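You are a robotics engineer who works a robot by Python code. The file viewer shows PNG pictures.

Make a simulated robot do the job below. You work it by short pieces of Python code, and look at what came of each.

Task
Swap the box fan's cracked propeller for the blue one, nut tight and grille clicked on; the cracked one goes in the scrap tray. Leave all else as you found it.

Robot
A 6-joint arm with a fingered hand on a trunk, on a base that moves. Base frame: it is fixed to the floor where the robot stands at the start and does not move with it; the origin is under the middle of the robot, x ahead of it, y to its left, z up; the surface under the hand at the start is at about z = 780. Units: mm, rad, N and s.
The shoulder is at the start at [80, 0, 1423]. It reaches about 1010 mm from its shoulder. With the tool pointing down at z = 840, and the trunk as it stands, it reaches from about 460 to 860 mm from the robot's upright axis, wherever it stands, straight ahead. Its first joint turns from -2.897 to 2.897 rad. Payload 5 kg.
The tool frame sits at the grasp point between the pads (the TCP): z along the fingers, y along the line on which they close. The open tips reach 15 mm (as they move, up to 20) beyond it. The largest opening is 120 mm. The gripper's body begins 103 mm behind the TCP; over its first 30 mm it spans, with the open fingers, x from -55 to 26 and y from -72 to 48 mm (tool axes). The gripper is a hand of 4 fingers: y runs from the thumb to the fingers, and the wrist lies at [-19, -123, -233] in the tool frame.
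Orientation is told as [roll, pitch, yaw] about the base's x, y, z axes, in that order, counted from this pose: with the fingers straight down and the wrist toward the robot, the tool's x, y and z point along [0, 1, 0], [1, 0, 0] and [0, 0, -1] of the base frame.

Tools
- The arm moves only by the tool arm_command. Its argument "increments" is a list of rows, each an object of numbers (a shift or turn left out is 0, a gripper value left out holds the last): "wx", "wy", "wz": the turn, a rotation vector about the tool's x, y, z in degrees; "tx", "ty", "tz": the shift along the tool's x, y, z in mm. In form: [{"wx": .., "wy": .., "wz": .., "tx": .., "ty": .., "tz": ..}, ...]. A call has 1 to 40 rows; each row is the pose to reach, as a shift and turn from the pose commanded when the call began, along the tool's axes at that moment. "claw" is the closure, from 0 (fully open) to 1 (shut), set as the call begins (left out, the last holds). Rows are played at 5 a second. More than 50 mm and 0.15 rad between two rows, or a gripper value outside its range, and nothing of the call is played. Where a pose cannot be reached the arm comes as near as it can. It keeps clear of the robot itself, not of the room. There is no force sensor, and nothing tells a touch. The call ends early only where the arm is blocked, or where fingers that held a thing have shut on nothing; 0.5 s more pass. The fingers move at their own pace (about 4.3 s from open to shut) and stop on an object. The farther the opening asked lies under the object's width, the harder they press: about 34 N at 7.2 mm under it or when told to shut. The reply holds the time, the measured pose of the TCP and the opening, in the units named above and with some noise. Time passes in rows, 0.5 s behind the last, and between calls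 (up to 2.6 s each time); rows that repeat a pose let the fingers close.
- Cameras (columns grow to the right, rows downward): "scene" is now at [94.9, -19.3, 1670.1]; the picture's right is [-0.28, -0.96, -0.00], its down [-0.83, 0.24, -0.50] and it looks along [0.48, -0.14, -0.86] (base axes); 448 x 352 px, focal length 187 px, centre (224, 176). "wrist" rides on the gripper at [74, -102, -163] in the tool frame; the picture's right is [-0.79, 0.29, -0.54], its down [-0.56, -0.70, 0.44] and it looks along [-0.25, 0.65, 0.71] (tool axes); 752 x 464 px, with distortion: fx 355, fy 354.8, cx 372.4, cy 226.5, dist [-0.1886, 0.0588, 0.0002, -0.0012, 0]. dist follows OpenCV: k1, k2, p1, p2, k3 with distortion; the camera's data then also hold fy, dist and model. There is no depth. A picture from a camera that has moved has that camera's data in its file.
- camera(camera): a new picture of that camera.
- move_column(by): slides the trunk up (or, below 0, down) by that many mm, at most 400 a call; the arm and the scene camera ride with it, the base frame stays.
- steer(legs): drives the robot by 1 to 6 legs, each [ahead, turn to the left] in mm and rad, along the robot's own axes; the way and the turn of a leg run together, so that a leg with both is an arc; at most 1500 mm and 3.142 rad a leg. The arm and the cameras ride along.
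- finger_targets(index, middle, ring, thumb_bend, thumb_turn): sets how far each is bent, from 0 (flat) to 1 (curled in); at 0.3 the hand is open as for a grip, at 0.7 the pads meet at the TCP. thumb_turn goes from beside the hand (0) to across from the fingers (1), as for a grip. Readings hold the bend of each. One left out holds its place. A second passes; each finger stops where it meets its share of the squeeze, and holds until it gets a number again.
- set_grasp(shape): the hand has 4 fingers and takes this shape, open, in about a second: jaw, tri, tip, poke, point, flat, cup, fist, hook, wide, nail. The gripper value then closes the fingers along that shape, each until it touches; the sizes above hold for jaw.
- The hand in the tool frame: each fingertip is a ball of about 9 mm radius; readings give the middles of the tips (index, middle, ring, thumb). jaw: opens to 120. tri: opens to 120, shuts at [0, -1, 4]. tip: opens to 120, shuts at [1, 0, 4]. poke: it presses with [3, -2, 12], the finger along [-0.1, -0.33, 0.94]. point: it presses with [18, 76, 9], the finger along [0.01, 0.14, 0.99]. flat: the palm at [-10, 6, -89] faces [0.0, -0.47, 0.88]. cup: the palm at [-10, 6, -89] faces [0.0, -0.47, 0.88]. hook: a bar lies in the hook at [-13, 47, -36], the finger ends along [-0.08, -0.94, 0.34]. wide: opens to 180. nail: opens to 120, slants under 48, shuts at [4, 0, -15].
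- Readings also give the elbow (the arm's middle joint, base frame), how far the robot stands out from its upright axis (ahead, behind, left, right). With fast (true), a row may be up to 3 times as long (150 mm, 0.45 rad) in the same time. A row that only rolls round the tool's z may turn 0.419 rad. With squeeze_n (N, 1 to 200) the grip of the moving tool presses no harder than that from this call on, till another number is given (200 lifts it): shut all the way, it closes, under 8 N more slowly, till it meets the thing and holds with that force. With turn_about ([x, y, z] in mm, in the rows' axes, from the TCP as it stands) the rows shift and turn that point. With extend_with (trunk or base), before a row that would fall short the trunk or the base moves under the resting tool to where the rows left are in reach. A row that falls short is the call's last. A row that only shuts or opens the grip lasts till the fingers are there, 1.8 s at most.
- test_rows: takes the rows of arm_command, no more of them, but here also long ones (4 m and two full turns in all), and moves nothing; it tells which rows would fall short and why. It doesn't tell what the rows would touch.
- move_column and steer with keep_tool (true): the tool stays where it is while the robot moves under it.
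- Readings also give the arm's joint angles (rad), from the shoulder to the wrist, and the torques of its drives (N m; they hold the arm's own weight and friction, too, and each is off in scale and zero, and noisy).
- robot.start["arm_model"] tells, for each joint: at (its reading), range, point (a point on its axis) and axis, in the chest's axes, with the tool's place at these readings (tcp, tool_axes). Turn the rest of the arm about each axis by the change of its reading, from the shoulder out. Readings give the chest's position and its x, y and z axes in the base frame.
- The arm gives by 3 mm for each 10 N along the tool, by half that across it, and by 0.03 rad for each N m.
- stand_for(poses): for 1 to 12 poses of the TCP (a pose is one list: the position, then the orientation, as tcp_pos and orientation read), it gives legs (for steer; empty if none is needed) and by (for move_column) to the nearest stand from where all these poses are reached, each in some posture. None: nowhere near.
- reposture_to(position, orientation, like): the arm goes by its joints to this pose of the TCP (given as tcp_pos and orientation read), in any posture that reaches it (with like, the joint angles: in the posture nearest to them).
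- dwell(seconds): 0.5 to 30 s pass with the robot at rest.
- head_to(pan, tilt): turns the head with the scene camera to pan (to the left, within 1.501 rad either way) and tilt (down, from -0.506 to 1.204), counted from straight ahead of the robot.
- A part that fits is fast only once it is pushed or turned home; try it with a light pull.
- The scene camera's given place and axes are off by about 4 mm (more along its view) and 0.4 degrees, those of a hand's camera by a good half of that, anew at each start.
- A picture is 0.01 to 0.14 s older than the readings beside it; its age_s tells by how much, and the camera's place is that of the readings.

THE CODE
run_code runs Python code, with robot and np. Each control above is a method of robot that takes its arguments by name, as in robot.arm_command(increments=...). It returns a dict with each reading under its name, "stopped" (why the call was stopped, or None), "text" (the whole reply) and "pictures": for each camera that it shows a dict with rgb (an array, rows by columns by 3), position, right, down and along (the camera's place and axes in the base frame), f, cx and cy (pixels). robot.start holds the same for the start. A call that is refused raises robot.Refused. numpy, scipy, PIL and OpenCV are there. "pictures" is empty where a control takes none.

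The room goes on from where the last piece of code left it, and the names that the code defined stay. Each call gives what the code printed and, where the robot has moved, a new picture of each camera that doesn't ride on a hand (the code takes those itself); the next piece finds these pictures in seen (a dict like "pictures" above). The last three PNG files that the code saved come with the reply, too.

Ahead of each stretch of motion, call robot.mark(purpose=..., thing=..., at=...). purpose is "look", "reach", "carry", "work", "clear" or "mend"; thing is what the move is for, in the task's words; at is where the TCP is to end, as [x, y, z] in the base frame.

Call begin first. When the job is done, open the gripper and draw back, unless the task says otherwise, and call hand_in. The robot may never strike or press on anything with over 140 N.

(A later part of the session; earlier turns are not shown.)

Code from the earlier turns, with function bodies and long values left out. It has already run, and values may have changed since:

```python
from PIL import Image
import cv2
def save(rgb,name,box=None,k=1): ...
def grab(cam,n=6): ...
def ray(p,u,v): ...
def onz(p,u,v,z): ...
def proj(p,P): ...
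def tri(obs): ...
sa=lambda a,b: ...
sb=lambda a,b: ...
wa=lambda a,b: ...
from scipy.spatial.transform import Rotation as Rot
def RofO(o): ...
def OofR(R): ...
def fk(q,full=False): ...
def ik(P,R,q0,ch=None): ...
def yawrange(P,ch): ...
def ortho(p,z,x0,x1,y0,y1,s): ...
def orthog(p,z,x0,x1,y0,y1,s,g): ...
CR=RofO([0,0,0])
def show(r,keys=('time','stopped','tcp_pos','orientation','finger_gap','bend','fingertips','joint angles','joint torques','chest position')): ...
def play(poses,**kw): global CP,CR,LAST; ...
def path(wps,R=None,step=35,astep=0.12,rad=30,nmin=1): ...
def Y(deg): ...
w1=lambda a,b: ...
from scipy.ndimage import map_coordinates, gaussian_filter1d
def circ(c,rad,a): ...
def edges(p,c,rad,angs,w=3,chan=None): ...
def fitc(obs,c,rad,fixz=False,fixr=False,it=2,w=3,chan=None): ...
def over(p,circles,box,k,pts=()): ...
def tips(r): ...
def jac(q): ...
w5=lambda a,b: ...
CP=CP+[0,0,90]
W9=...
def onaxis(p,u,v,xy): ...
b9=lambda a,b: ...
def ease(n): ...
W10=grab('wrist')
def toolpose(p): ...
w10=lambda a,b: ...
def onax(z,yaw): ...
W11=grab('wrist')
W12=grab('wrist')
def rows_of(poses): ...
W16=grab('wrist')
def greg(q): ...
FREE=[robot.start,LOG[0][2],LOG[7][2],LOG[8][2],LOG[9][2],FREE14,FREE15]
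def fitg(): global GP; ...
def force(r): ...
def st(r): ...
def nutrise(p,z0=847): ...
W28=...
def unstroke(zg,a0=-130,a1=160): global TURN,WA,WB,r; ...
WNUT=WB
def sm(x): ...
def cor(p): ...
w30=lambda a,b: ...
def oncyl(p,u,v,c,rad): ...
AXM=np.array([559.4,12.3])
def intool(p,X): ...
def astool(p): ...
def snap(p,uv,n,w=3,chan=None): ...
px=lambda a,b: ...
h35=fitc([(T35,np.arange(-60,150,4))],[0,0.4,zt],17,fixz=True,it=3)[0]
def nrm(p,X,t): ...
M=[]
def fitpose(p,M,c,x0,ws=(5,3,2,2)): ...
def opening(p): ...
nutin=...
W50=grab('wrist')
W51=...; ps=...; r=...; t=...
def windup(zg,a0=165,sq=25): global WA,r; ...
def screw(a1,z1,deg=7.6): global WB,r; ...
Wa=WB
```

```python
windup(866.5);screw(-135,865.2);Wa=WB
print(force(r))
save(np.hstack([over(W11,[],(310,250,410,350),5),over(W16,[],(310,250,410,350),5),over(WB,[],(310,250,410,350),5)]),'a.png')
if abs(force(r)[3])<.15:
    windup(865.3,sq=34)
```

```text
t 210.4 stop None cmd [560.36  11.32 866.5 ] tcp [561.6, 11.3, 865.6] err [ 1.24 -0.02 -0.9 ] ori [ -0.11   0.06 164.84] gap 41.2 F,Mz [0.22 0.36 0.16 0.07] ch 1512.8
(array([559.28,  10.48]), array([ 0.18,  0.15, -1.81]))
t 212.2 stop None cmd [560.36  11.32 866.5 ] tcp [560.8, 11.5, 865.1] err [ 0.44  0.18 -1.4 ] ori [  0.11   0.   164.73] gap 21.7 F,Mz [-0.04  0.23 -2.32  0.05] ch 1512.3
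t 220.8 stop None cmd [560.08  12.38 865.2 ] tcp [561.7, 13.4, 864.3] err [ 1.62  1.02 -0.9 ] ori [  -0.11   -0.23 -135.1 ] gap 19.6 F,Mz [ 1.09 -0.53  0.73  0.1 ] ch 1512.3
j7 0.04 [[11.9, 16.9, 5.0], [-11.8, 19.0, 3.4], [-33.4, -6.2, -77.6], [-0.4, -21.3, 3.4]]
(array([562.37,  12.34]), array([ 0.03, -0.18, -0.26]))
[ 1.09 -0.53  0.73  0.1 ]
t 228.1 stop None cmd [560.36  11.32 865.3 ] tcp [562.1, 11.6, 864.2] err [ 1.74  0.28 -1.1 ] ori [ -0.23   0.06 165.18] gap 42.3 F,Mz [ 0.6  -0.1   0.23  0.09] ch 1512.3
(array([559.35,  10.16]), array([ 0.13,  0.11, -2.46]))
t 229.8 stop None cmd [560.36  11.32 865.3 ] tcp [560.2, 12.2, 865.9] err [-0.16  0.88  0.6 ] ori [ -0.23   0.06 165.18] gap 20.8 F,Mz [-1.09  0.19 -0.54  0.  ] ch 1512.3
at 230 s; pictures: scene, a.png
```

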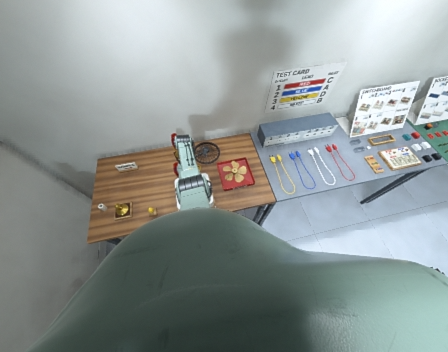

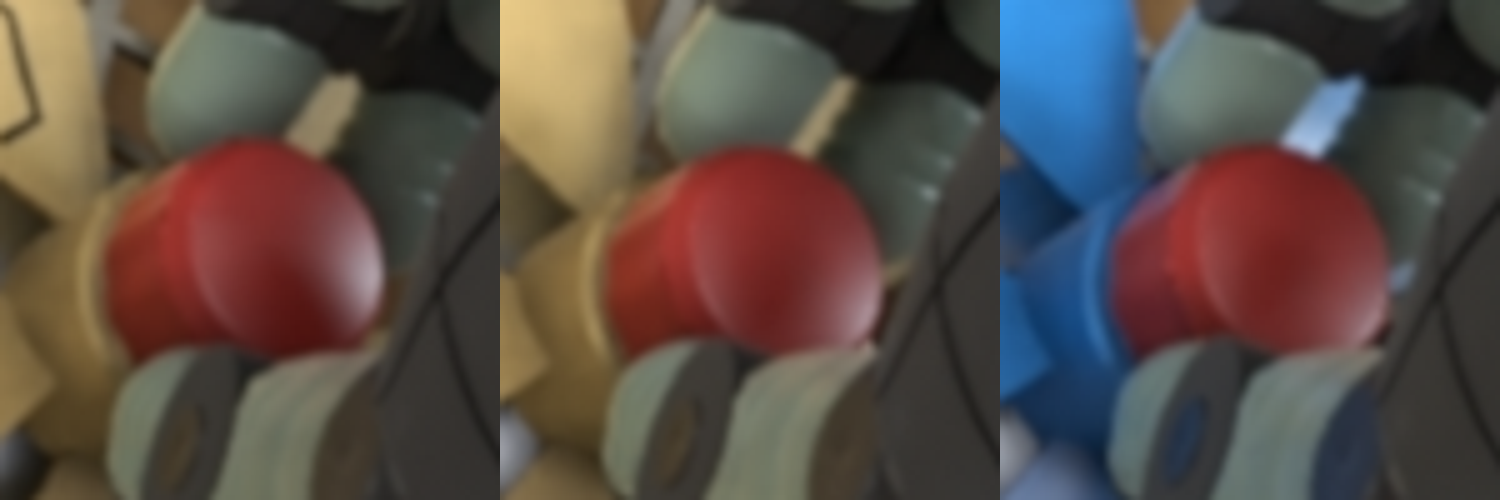

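```python
fitg()
for a in (75,35,-5,-45,-85,-125):
    screw(a,865.3-(165-a)/300*1.4)
    if force(r)[3]>.2 or r['stopped']:break
save(WB['rgb'],'w.png',None,1.5)
save(np.hstack([over(W12,[],(310,250,410,350),6),over(WB,[],(310,250,410,350),6)]),'a.png')
```

```text
t 232.9 stop None cmd [559.02  10.54 864.88] tcp [558.7, 11.5, 864.7] err [-0.32  0.96 -0.18] ori [ 0.11 -0.11 75.  ] gap 18.2 F,Mz [-0.7   0.22 -1.38  0.08] ch 1512.3
j7 0.06 [[12.2, 17.2, 4.9], [-12.0, 17.7, 3.6], [-32.1, -5.2, -78.0], [0.4, -19.7, 3.4]]
(array([555.98,  10.63]), array([ 0.11, -0.14, -1.76]))
t 234.8 stop None cmd [558.4   10.97 864.69] tcp [559.1, 11.0, 863.8] err [ 0.7   0.03 -0.89] ori [ 0.29 -0.23 34.72] gap 18.2 F,Mz [-0.3   2.43 -0.17  0.06] ch 1512.3
j7 -0.05 [[12.2, 17.2, 4.9], [-12.0, 17.7, 3.6], [-32.1, -5.2, -78.0], [0.4, -19.7, 3.4]]
(array([555.24,  12.44]), array([-0.  , -0.18, -1.  ]))
t 236.8 stop None cmd [558.2   11.7  864.51] tcp [559.3, 12.4, 864.3] err [ 1.1   0.7  -0.21] ori [-0.23  0.   -5.1 ] gap 18.2 F,Mz [-0.2   0.15 -0.05  0.  ] ch 1512.3
j7 0.05 [[12.7, 17.3, 4.4], [-12.0, 17.7, 3.6], [-32.1, -5.2, -78.0], [0.4, -19.7, 3.4]]
(array([555.69,  13.85]), array([-0.09, -0.11, -0.44]))
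t 238.6 stop None cmd [558.52  12.38 864.32] tcp [559.8, 12.9, 864.1] err [ 1.28  0.52 -0.22] ori [  0.     0.11 -45.09] gap 18.0 F,Mz [0.67 0.19 0.86 0.07] ch 1512.3
j7 0.05 [[12.7, 17.3, 4.4], [-12.0, 17.7, 3.6], [-32.1, -5.2, -78.0], [0.4, -19.7, 3.4]]
(array([560.27,  14.07]), array([ 0.36,  0.06, -2.56]))
t 240.5 stop None cmd [559.2   12.7  864.13] tcp [560.0, 13.2, 865.0] err [0.8  0.5  0.87] ori [  0.11  -0.34 -84.8 ] gap 17.3 F,Mz [ 3.21 -0.91 -0.79  0.21] ch 1512.3
j7 0.05 [[12.7, 17.3, 4.4], [-11.2, 18.6, 3.5], [-32.1, -5.2, -78.0], [-2.6, -20.4, 2.6]]
(array([560.37,  14.34]), array([ 0.35, -0.2 , -2.34]))
at 241 s; pictures: scene, w.png, a.png
```

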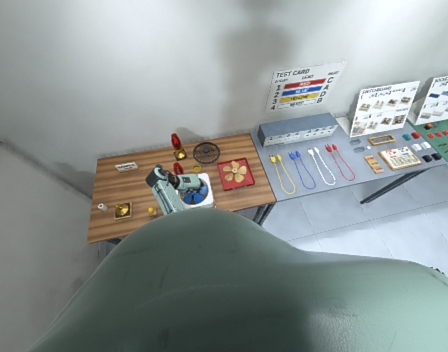

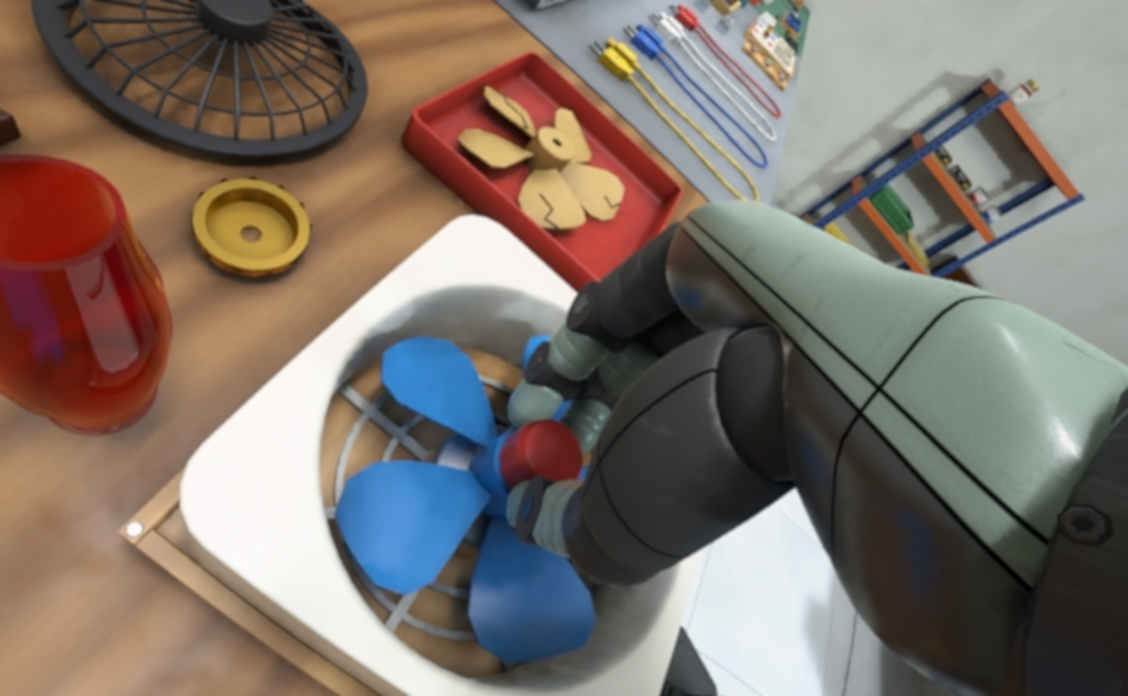

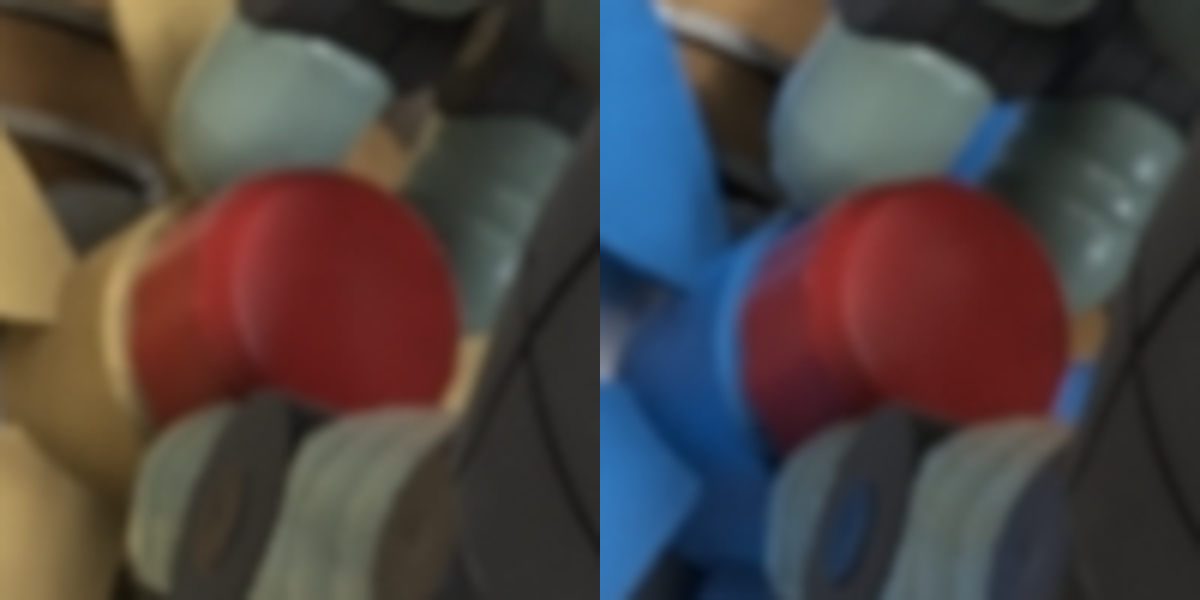

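```python
Wa=WB
screw(-103,864.0,deg=4);print(r['joint torques'],r['bend']);Wb=WB
save(np.hstack([over(Wa,[],(290,240,410,370),6),over(WB,[],(290,240,410,370),6)]),'a.png')
save(np.hstack([orthog(cor(Wa),834,449,669,-98,122,3.2,20),orthog(cor(WB),834,449,669,-98,122,3.2,20)]),'b.png')
```

```text
t 242.3 stop None cmd [559.55  12.67 864.  ] tcp [561.5, 13.7, 863.5] err [ 1.95  1.03 -0.5 ] ori [   0.11   -0.17 -102.44] gap 17.3 F,Mz [ 0.68 -0.39  3.48  0.24] ch 1512.4
j7 0.13 [[12.1, 16.4, 4.9], [-10.3, 19.3, 4.0], [-32.1, -5.2, -78.0], [-2.6, -20.4, 2.6]]
(array([562.62,  14.45]), array([-0.09,  0.1 , -1.2 ]))
[0.92, 16.13, -0.56, 7.32, -0.6, -0.57, 0.13] [0.65, 0.64, 1.0, 0.62, 1.0]
at 242 s; pictures: scene, a.png, b.png
```

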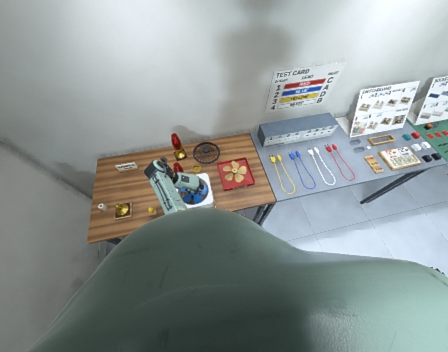

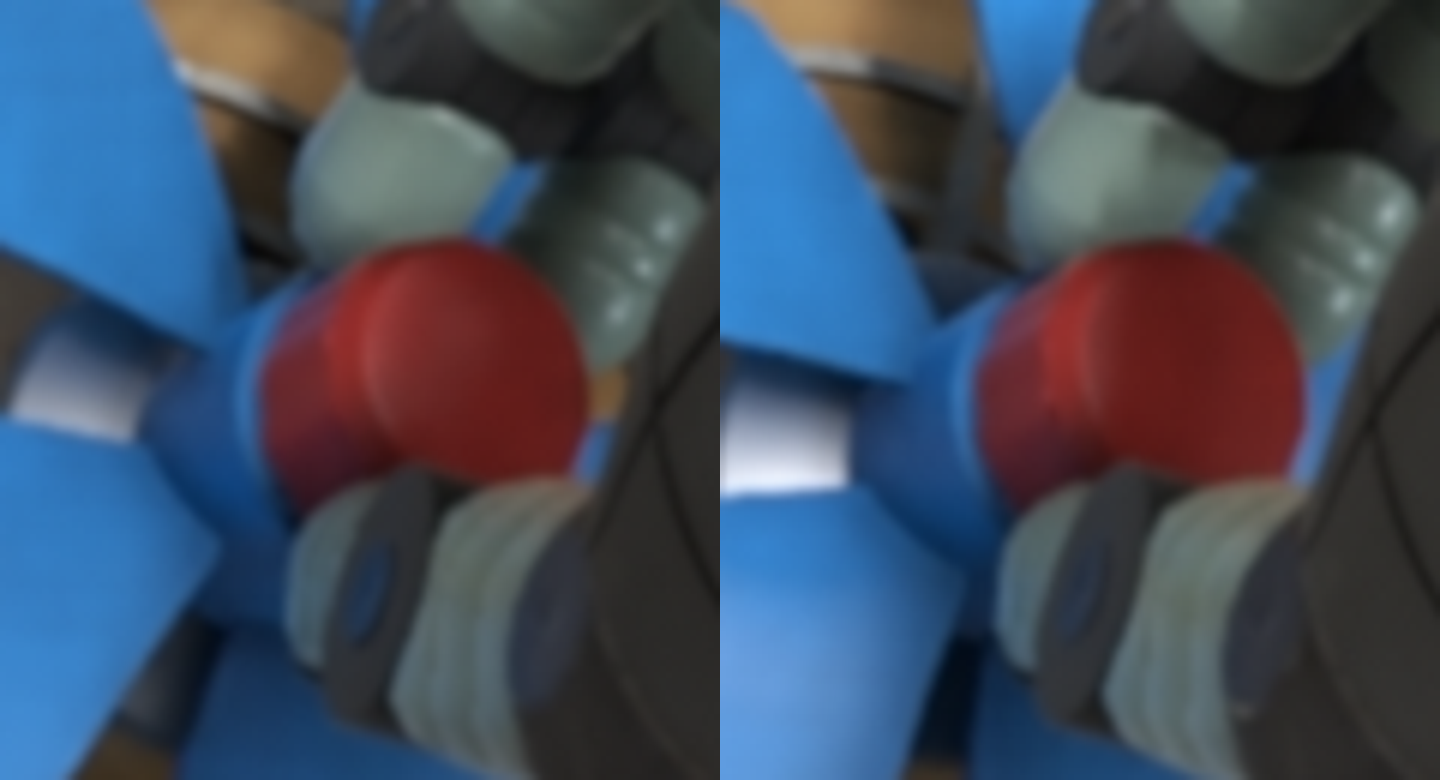

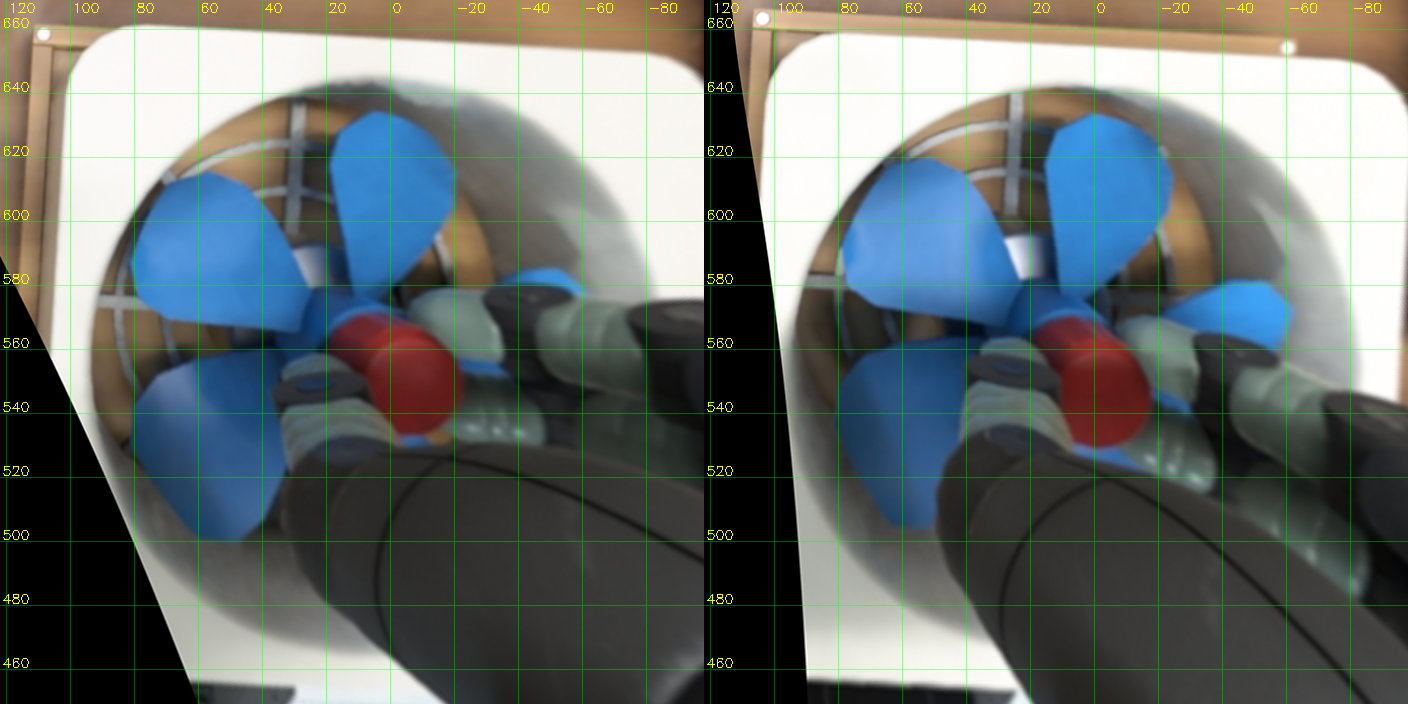

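```python
def redness(p,box=(320,270,400,330),k=9):
    im=p['rgb'].astype(float);x=np.clip((im[...,0]-im[...,2])/(im.sum(2)+20)*250+128,0,255).astype(np.uint8)
    return np.array(Image.fromarray(x).crop(box).resize(((box[2]-box[0])*k,(box[3]-box[1])*k),Image.BICUBIC).convert('RGB'))
def enh(p,box=(320,270,400,330),k=9):
    im=p['rgb'].astype(float);im=im+2*(im-cv2.GaussianBlur(im,(0,0),2));x=np.clip(im*1.7,0,255).astype(np.uint8)
    return np.array(Image.fromarray(x).crop(box).resize(((box[2]-box[0])*k,(box[3]-box[1])*k),Image.BICUBIC))
Wb=grab('wrist',16)
save(np.vstack([np.hstack([redness(Wa),redness(Wb)]),np.hstack([enh(Wa),enh(Wb)])]),'a.png')
```

```text
at 242 s; pictures: a.png
```

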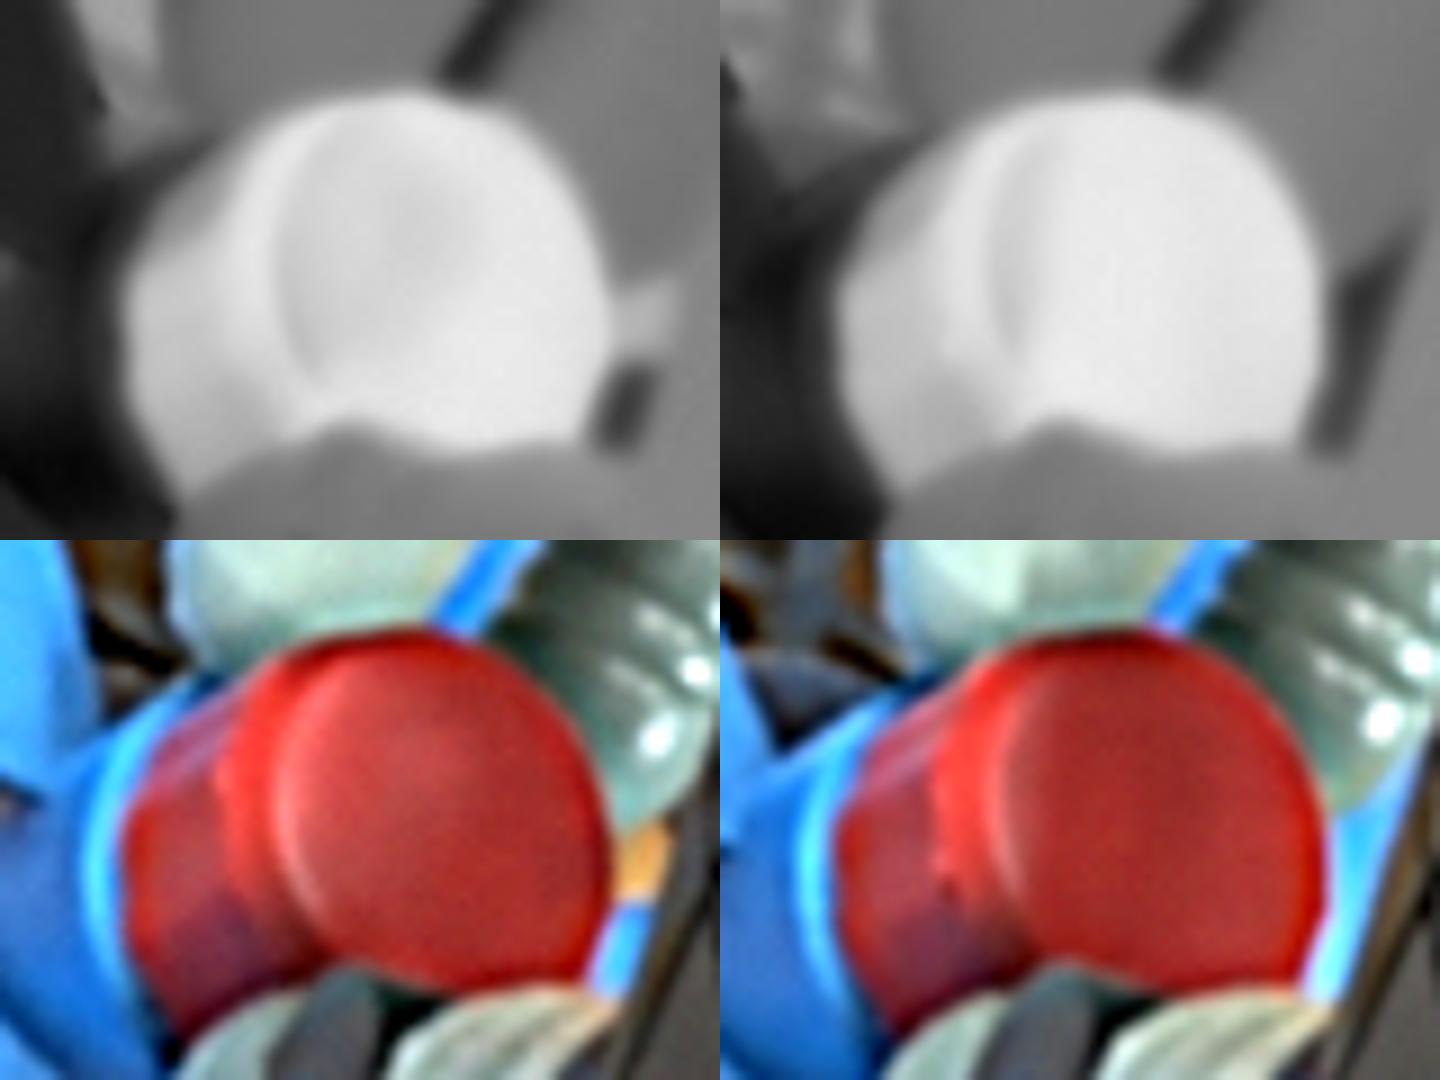

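```python
screw(-128,864.0,deg=5);print(r['joint torques'],r['bend']);Wc=grab('wrist',16)
save(np.vstack([np.hstack([redness(Wb),redness(Wc)]),np.hstack([enh(Wb),enh(Wc)])]),'a.png')
save(np.hstack([orthog(cor(Wb),834,449,669,-98,122,3.2,20),orthog(cor(Wc),834,449,669,-98,122,3.2,20)]),'b.png')
```

```text
t 244.2 stop None cmd [559.98  12.47 864.  ] tcp [559.7, 5.2, 862.9] err [-0.28 -7.27 -1.1 ] ori [   0.11   -0.57 -128.17] gap 9.9 F,Mz [  2.31 -18.73  -2.33   0.2 ] ch 1512.3
j7 -0.56 [[9.7, 9.9, 4.1], [-10.4, 15.2, 3.9], [-32.1, -5.2, -78.0], [15.9, 2.7, -4.2]]
(array([561.1 ,  11.65]), array([-0.02,  0.09, -2.21]))
[-8.61, 23.57, -0.59, 8.29, 3.4, -1.14, -0.56] [0.7, 0.67, 1.0, 0.71, 0.96]
at 244 s; pictures: scene, a.png, b.png
```

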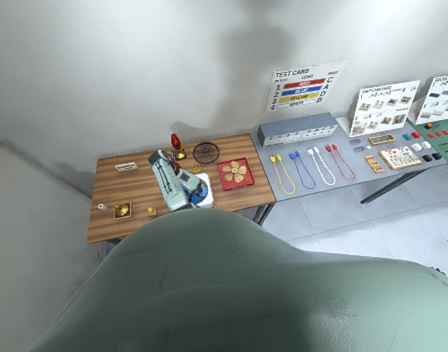

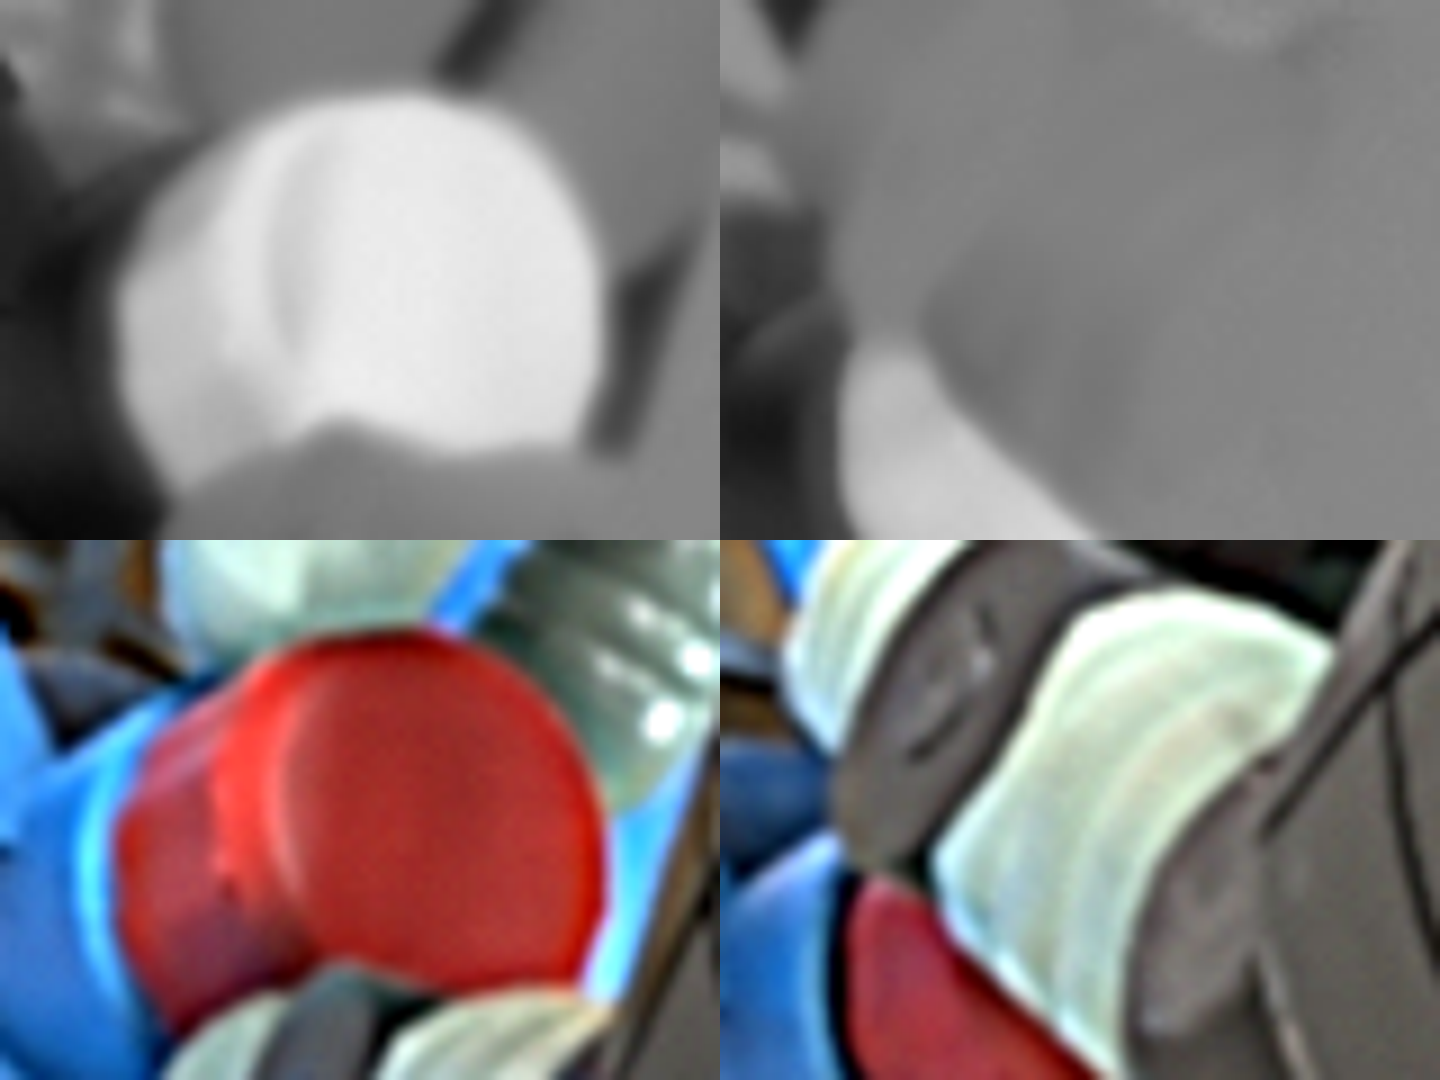

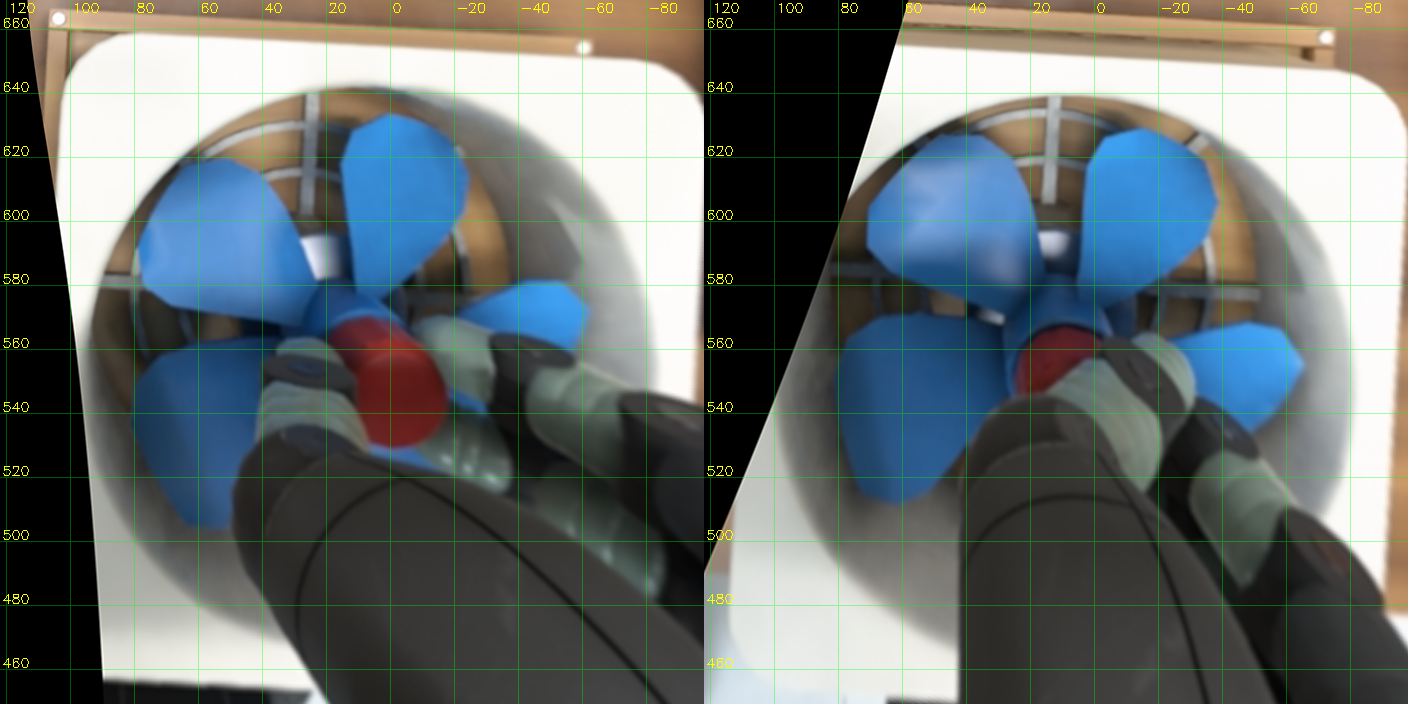

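```python
robot.mark(purpose='mend',thing='nut',at=[560,12,877])
ps=[(np.array([560,y,z]),Y(-128)) for y,z in ((10,864),(8,865),(7,868),(7,872),(8,876),(10,877),(12,877),(12,877))]
t=robot.test_rows(increments=rows_of(ps))['text'];print(t)
r=play(ps,claw=0.62);st(r);print(r['fingertips'])
Wd=grab('wrist',16);save(Wd['rgb'],'w.png',None,1.5)
save(np.hstack([redness(Wd,(305,275,395,355),8),enh(Wd,(305,275,395,355),8)]),'a.png');print(nutrise(Wd,846),opening(Wd),toolpose(Wd)[0])
```

```text
every row is in reach
fingertips at the last pose, as now bent (base frame): [[562.0, -1.0, 872.0], [546.0, 7.0, 872.0], [538.0, 37.0, 954.0], [572.0, 0.0, 880.0]]
t 246.3 stop None cmd [560.  12. 877.] tcp [560.5, 11.4, 877.1] err [ 0.5 -0.6  0.1] ori [  -0.17   -0.23 -127.88] gap 46.0 F,Mz [-0.1  -0.36  0.2   0.04] ch 1512.2
[[11.8, 32.1, 5.0], [-11.4, 32.4, 4.8], [-33.5, -7.9, -66.5], [-0.1, -34.7, 4.7]]
(array([562.53,  12.61]), array([-0.  ,  0.01, -1.58])) (array([ -0.78,   0.82, -29.47]), np.float64(0.21), array([ -0.61,   0.86, -29.18]), np.float64(82.98050471562654)) [560.33  10.47 876.18]
at 246 s; pictures: scene, w.png, a.png
```

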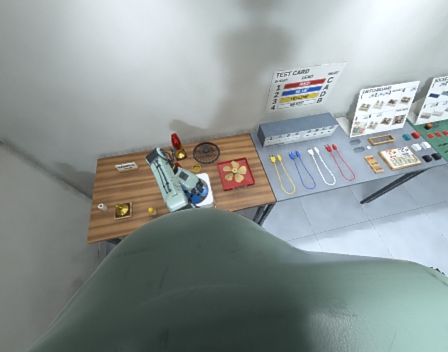

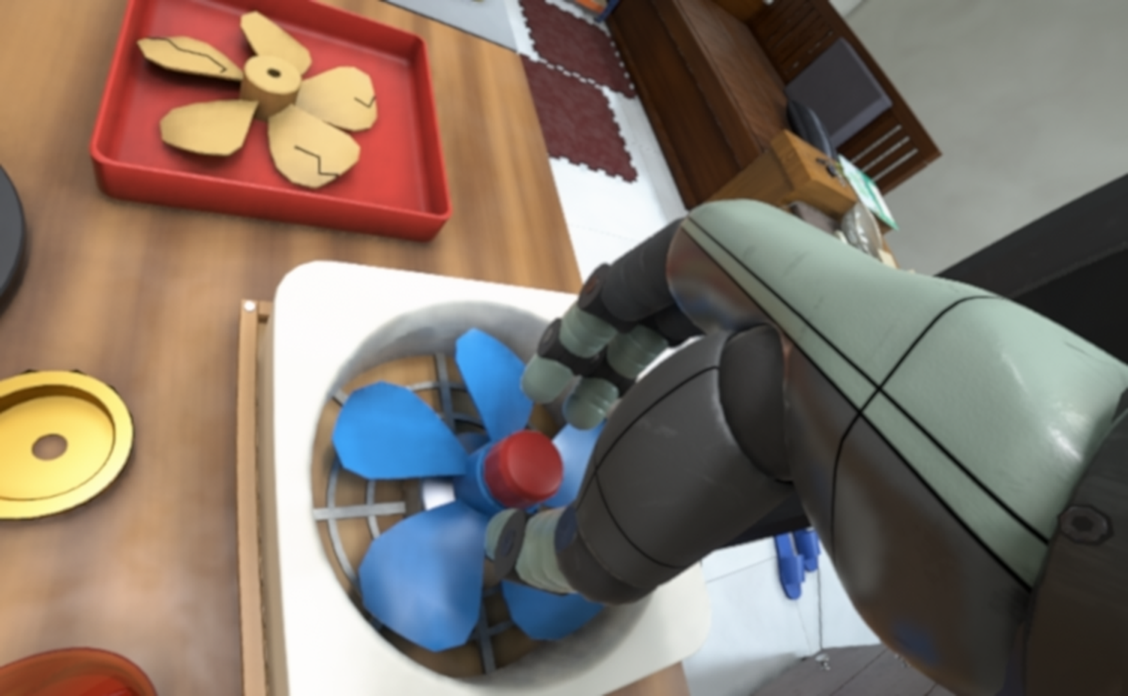

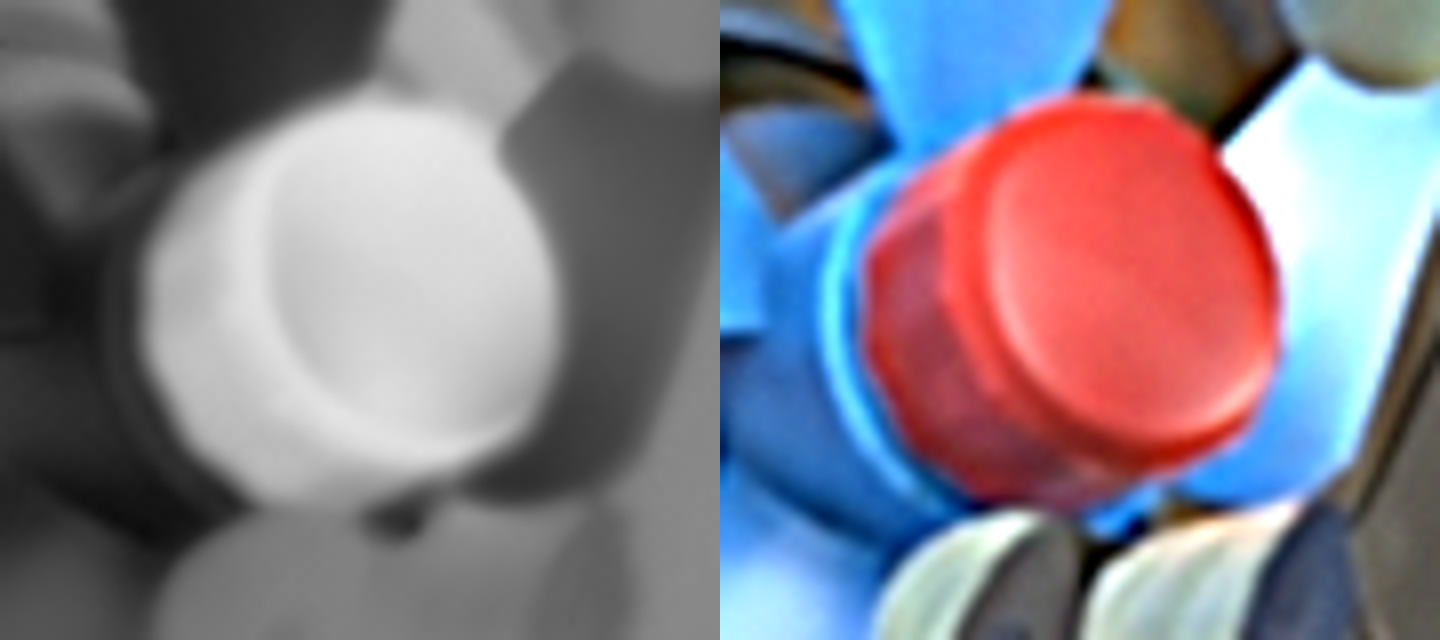

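```python
def phase(p,z=846,a0=85,a1=175):
    q=cor(p);P_,R_=toolpose(p);yaw=np.degrees(OofR(R_))[2]
    o=fitc([(q,np.r_[np.arange(0,30,3),np.arange(68,215,3)]+yaw)],[*AXM,847],83.1,w=4,it=3,fixz=True)[0]
    an=np.arange(a0,a1,1.5)+yaw
    c=fitc([(q,an)],[o[0],o[1],z],14.8,fixz=True,fixr=True,it=2,chan=[.6,-1,0])[0]
    E=edges(q,c[:3],14.8,an,2.5,[.6,-1,0]);X=np.array([onz(q,*e,z) for e in E])[:,:2]-o[:2]
    th=np.arctan2(X[:,1],X[:,0]);rr=np.linalg.norm(X,axis=1)
    A_=np.c_[np.ones(len(th)),np.cos(th),np.sin(th),np.cos(12*th),np.sin(12*th)]
    k=np.linalg.lstsq(A_,rr,rcond=None)[0]
    ph=np.degrees(np.arctan2(k[4],k[3]))/12%30
    return 'yaw %.1f phase %.1f rel %.1f amp %.2f res %.2f'%(yaw,ph,(ph-yaw)%30,np.hypot(k[3],k[4]),np.std(A_@k-rr))
for n,p in (('W9',W9),('W10',W10),('W11',W11),('W12',W12),('Wa',Wa),('Wb',Wb),('Wd',Wd)):print(n,phase(p),'|',phase(p,846,75,200) if n in('W9','W10','Wd') else '')
```

```text
W9 yaw 0.1 phase 12.8 rel 12.7 amp 0.25 res 0.09 | yaw 0.1 phase 12.3 rel 12.2 amp 0.19 res 0.14
W10 yaw -149.8 phase 11.0 rel 10.8 amp 0.33 res 0.17 | yaw -149.8 phase 10.9 rel 10.7 amp 0.34 res 0.16
W11 yaw -149.8 phase 10.9 rel 10.7 amp 0.15 res 0.17 | 
W12 yaw -89.7 phase 6.4 rel 6.1 amp 0.16 res 0.08 | 
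Wa yaw -84.7 phase 19.2 rel 13.9 amp 0.21 res 0.19 | 
Wb yaw -102.4 phase 2.0 rel 14.4 amp 0.06 res 0.10 | 
Wd yaw -128.0 phase 0.6 rel 8.5 amp 0.29 res 0.11 | yaw -128.0 phase 29.8 rel 7.8 amp 0.30 res 0.17
at 246 s; pictures: none, as the robot has not moved
```

```python
robot.mark(purpose='mend',thing='nut',at=[558.5,12,864])
P0=CP.copy();P1=onax(864,15)[0]
r=play([(P0+(P1-P0)*sm(x),Y(-128+143*x)) for x in ease(20)],claw=0.66);st(r)
We=grab('wrist',12);print(phase(We),nutrise(We,846))
r=play([(CP.copy(),CR)],claw=1.0,squeeze_n=30);st(r);print(r['fingertips'])
Wf=grab('wrist',12);print(phase(Wf))
robot.mark(purpose='work',thing='nut',at=[558.5,12,864])
screw(3,863.8,deg=3);Wg=grab('wrist',12);print(phase(Wg),r['joint torques'])
save(np.hstack([enh(Wf),enh(Wg)]),'a.png')
```

```text
t 250.8 stop None cmd [558.24  11.32 864.  ] tcp [558.6, 11.8, 863.6] err [ 0.36  0.48 -0.4 ] ori [ 0.23 -0.17 14.95] gap 41.5 F,Mz [ 0.17  0.14 -0.02  0.07] ch 1512.2
yaw 15.0 phase 1.7 rel 16.7 amp 0.15 res 0.08 (array([555.19,  13.67]), array([ 0.01,  0.04, -1.41]))
t 252.5 stop None cmd [558.24  11.32 864.  ] tcp [558.8, 11.4, 863.2] err [ 0.56  0.08 -0.8 ] ori [ 0.23 -0.17 14.84] gap 23.4 F,Mz [-0.23 -0.7  -0.78  0.07] ch 1512.2
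[[12.9, 18.6, 2.9], [-10.9, 18.7, 4.1], [-32.4, -8.1, -71.5], [-0.9, -21.0, 3.2]]
yaw 14.8 phase 6.1 rel 21.3 amp 0.35 res 0.27
t 254.2 stop None cmd [558.2   11.54 863.8 ] tcp [558.6, 11.9, 863.1] err [ 0.4   0.36 -0.7 ] ori [ 0.06 -0.11  3.32] gap 20.7 F,Mz [ 0.28  2.52 -0.81  0.16] ch 1512.9
j7 0.05 [[12.1, 18.5, 3.2], [-9.7, 19.4, 5.3], [-33.2, -5.9, -77.0], [-2.3, -20.0, 3.1]]
(array([556.92,  14.24]), array([-0.05, -0.08, -1.77]))
yaw 3.4 phase 0.3 rel 26.9 amp 0.26 res 0.11 [1.43, 11.11, -0.36, 10.46, -0.38, 1.55, 0.05]
at 254 s; pictures: scene, a.png
```

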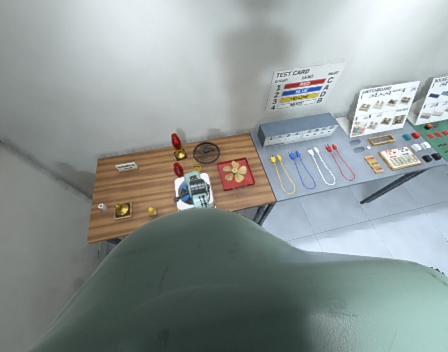

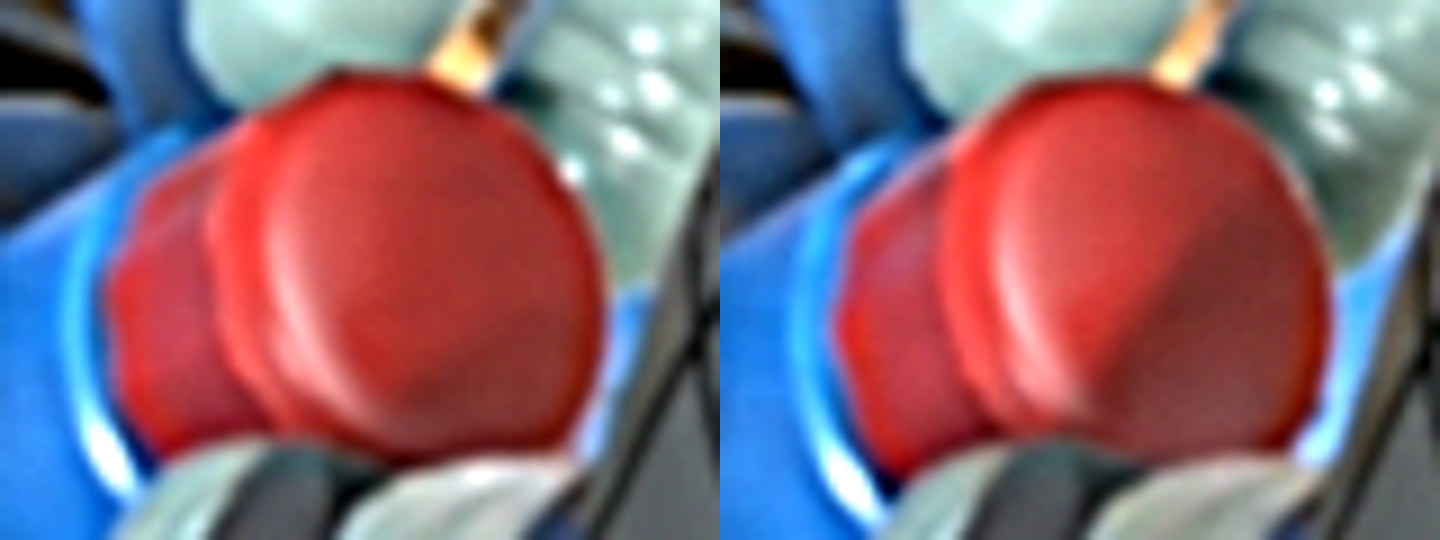

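```python
screw(-7,863.8,deg=3);Wh=grab('wrist',12);print(phase(Wh),phase(Wh,846,80,160),phase(Wg,846,80,160),phase(Wf,846,80,160),r['joint torques'])
save(np.hstack([enh(Wg),enh(Wh)]),'a.png')
save(np.hstack([orthog(cor(We),834,449,669,-98,122,3.2,20),orthog(cor(Wh),834,449,669,-98,122,3.2,20)]),'b.png')
```

```text
t 255.7 stop None cmd [558.21  11.73 863.8 ] tcp [558.8, 13.0, 863.7] err [ 0.59  1.27 -0.1 ] ori [ 0.   -0.06 -6.25] gap 19.9 F,Mz [ 1.44  2.56 -3.42  0.3 ] ch 1512.9
j7 0.17 [[12.0, 17.1, 4.4], [-13.1, 18.9, 3.8], [-33.2, -5.9, -77.0], [-4.1, -19.8, 1.8]]
(array([556.78,  12.72]), array([-0.05, -0.05, -1.64]))
yaw -6.4 phase 1.2 rel 7.6 amp 0.37 res 0.23 yaw -6.4 phase 1.0 rel 7.4 amp 0.34 res 0.12 yaw 3.4 phase 0.7 rel 27.3 amp 0.21 res 0.12 yaw 14.8 phase 6.4 rel 21.5 amp 0.32 res 0.28 [1.67, 12.05, -0.29, 11.24, -0.71, 1.47, 0.17]
at 256 s; pictures: scene, a.png, b.png
```

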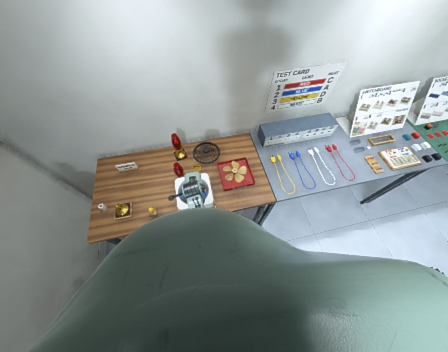

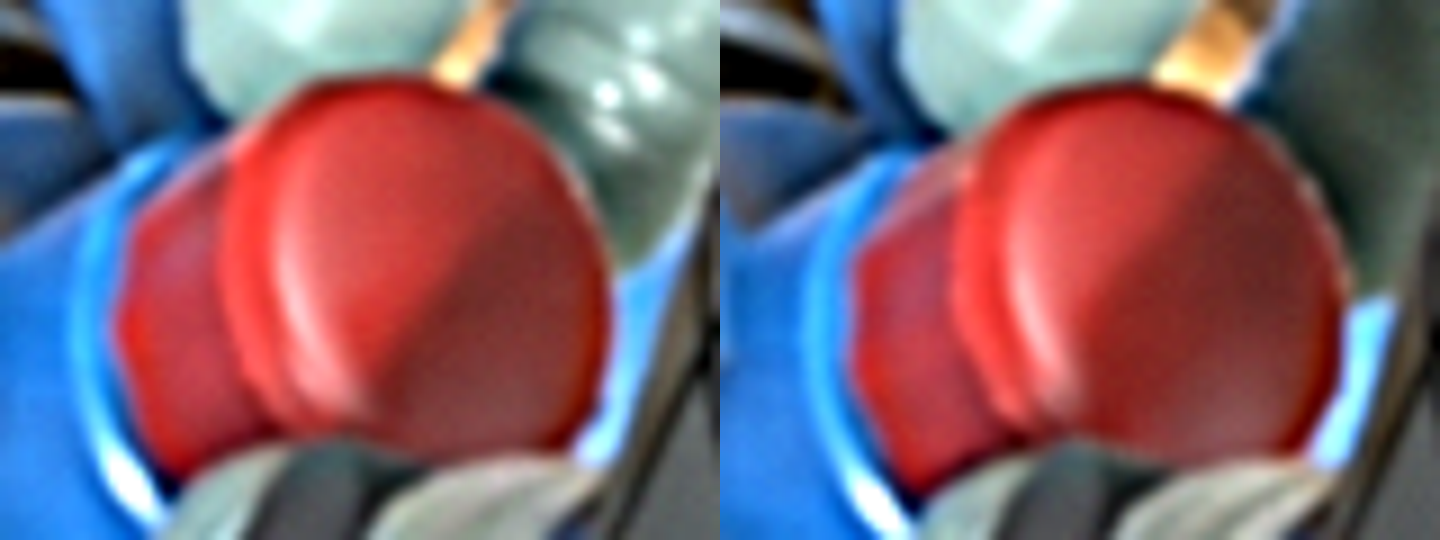

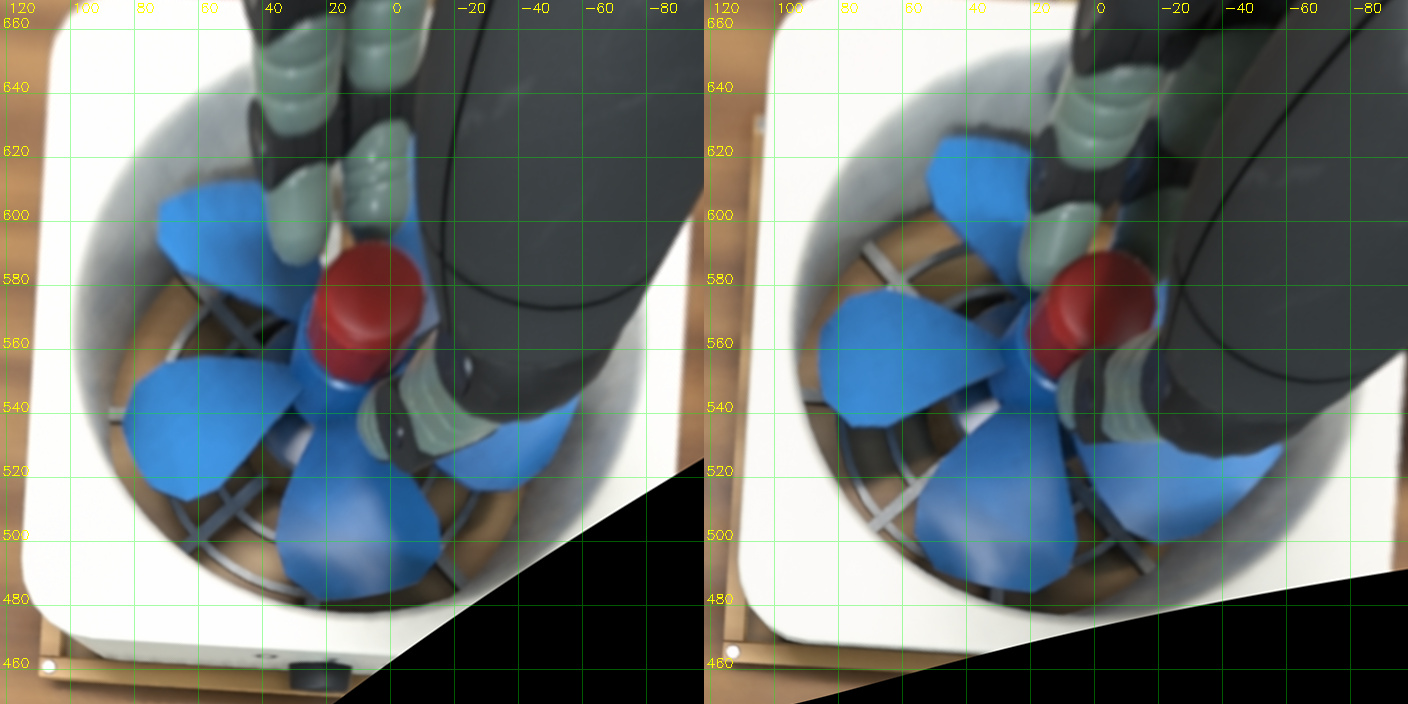

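```python
from matplotlib.path import Path as MP
```

```text
Traceback (most recent call last):
  File "code60", line 2, in <module>
    from matplotlib.path import Path as MP
ModuleNotFoundError: No module named 'matplotlib'
at 256 s; pictures: none, as the robot has not moved
```

```python
BL=[(X-h35[:3],t) for X,t in M[24:54]]
def propang(p):
    q=cor(p);P_,R_=toolpose(p);yaw=np.degrees(OofR(R_))[2]
    o=fitc([(q,np.r_[np.arange(0,30,3),np.arange(68,215,3)]+yaw)],[*AXM,847],83.1,w=4,it=3,fixz=True)[0]
    im=cv2.GaussianBlur(p['rgb'].astype(np.float32),(0,0),1.3)
    gx=cv2.Sobel(im,cv2.CV_32F,1,0);gy=cv2.Sobel(im,cv2.CV_32F,0,1);G=np.minimum(np.sqrt((gx**2+gy**2).sum(2)),120)
    Xs=np.array([b[0] for b in BL]);c=np.r_[o[:2],845.6];best=[]
    for a in np.arange(0,72,.5):
        X=np.vstack([Rot.from_euler('z',a+72*k,degrees=True).apply(Xs) for k in range(5)])
        th=(np.degrees(np.arctan2(X[:,1],X[:,0]))-yaw)%360;m=(th>35)&(th<165)
        uv=proj(q,X[m]+c);best.append(map_coordinates(G,[uv[:,1],uv[:,0]],order=1).mean())
    return 'yaw %.0f z %.1f prop %.1f score %.0f/%.0f'%(yaw,P_[2],np.argmax(best)*.5,max(best),np.median(best))
for n in 'W9 W10 W11 W12 W13 W14 W15 W16 W17 W18 W20 W22 W24 W28 WNUT W33 W34 W43 W45 W48 W49 W50 W51 WA Wa Wb Wc Wd We Wf Wg Wh'.split():print(n,propang(globals()[n]))
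Wi=grab('wrist');print(propang(Wi))
```

```text
W9 yaw 0 z 903.1 prop 70.0 score 102/52
W10 yaw -150 z 862.7 prop 71.0 score 93/51
W11 yaw -150 z 863.8 prop 67.0 score 87/53
W12 yaw -90 z 862.9 prop 9.0 score 101/55
W13 yaw 160 z 865.3 prop 68.0 score 95/50
W14 yaw 160 z 867.6 prop 68.0 score 94/48
W15 yaw -140 z 866.2 prop 67.5 score 98/57
W16 yaw -140 z 866.5 prop 67.5 score 96/57
W17 yaw 0 z 868.1 prop 68.5 score 91/47
W18 yaw 160 z 868.6 prop 67.5 score 93/47
W20 yaw -140 z 867.4 prop 67.5 score 97/58
W22 yaw -0 z 868.8 prop 67.5 score 98/49
W24 yaw 160 z 870.5 prop 68.0 score 94/48
W28 yaw 160 z 870.0 prop 68.0 score 96/48
WNUT yaw 160 z 874.4 prop 68.0 score 97/49
W33 yaw 5 z 850.8 prop 69.5 score 95/47
W34 yaw 5 z 850.0 prop 4.5 score 96/48
W43 yaw 5 z 849.2 prop 5.0 score 103/45
W45 yaw 5 z 851.9 prop 71.5 score 100/46
W48 yaw 135 z 883.6 prop 0.0 score 99/45
W49 yaw 165 z 871.7 prop 0.5 score 101/54
W50 yaw 0 z 869.2 prop 70.5 score 106/45
W51 yaw -130 z 870.1 prop 0.5 score 104/52
WA yaw 165 z 865.5 prop 0.5 score 99/56
Wa yaw -85 z 865.0 prop 67.5 score 98/48
Wb yaw -102 z 863.0 prop 63.5 score 109/54
Wc yaw -128 z 864.5 prop 53.0 score 101/57
Wd yaw -128 z 876.2 prop 53.0 score 108/61
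We yaw 15 z 862.6 prop 52.0 score 107/52
Wf yaw 15 z 862.2 prop 52.0 score 103/50
Wg yaw 3 z 862.3 prop 46.5 score 100/52
Wh yaw -6 z 863.4 prop 29.0 score 98/53
yaw -6 z 863.4 prop 29.0 score 99/54
at 256 s; pictures: none, as the robot has not moved
```

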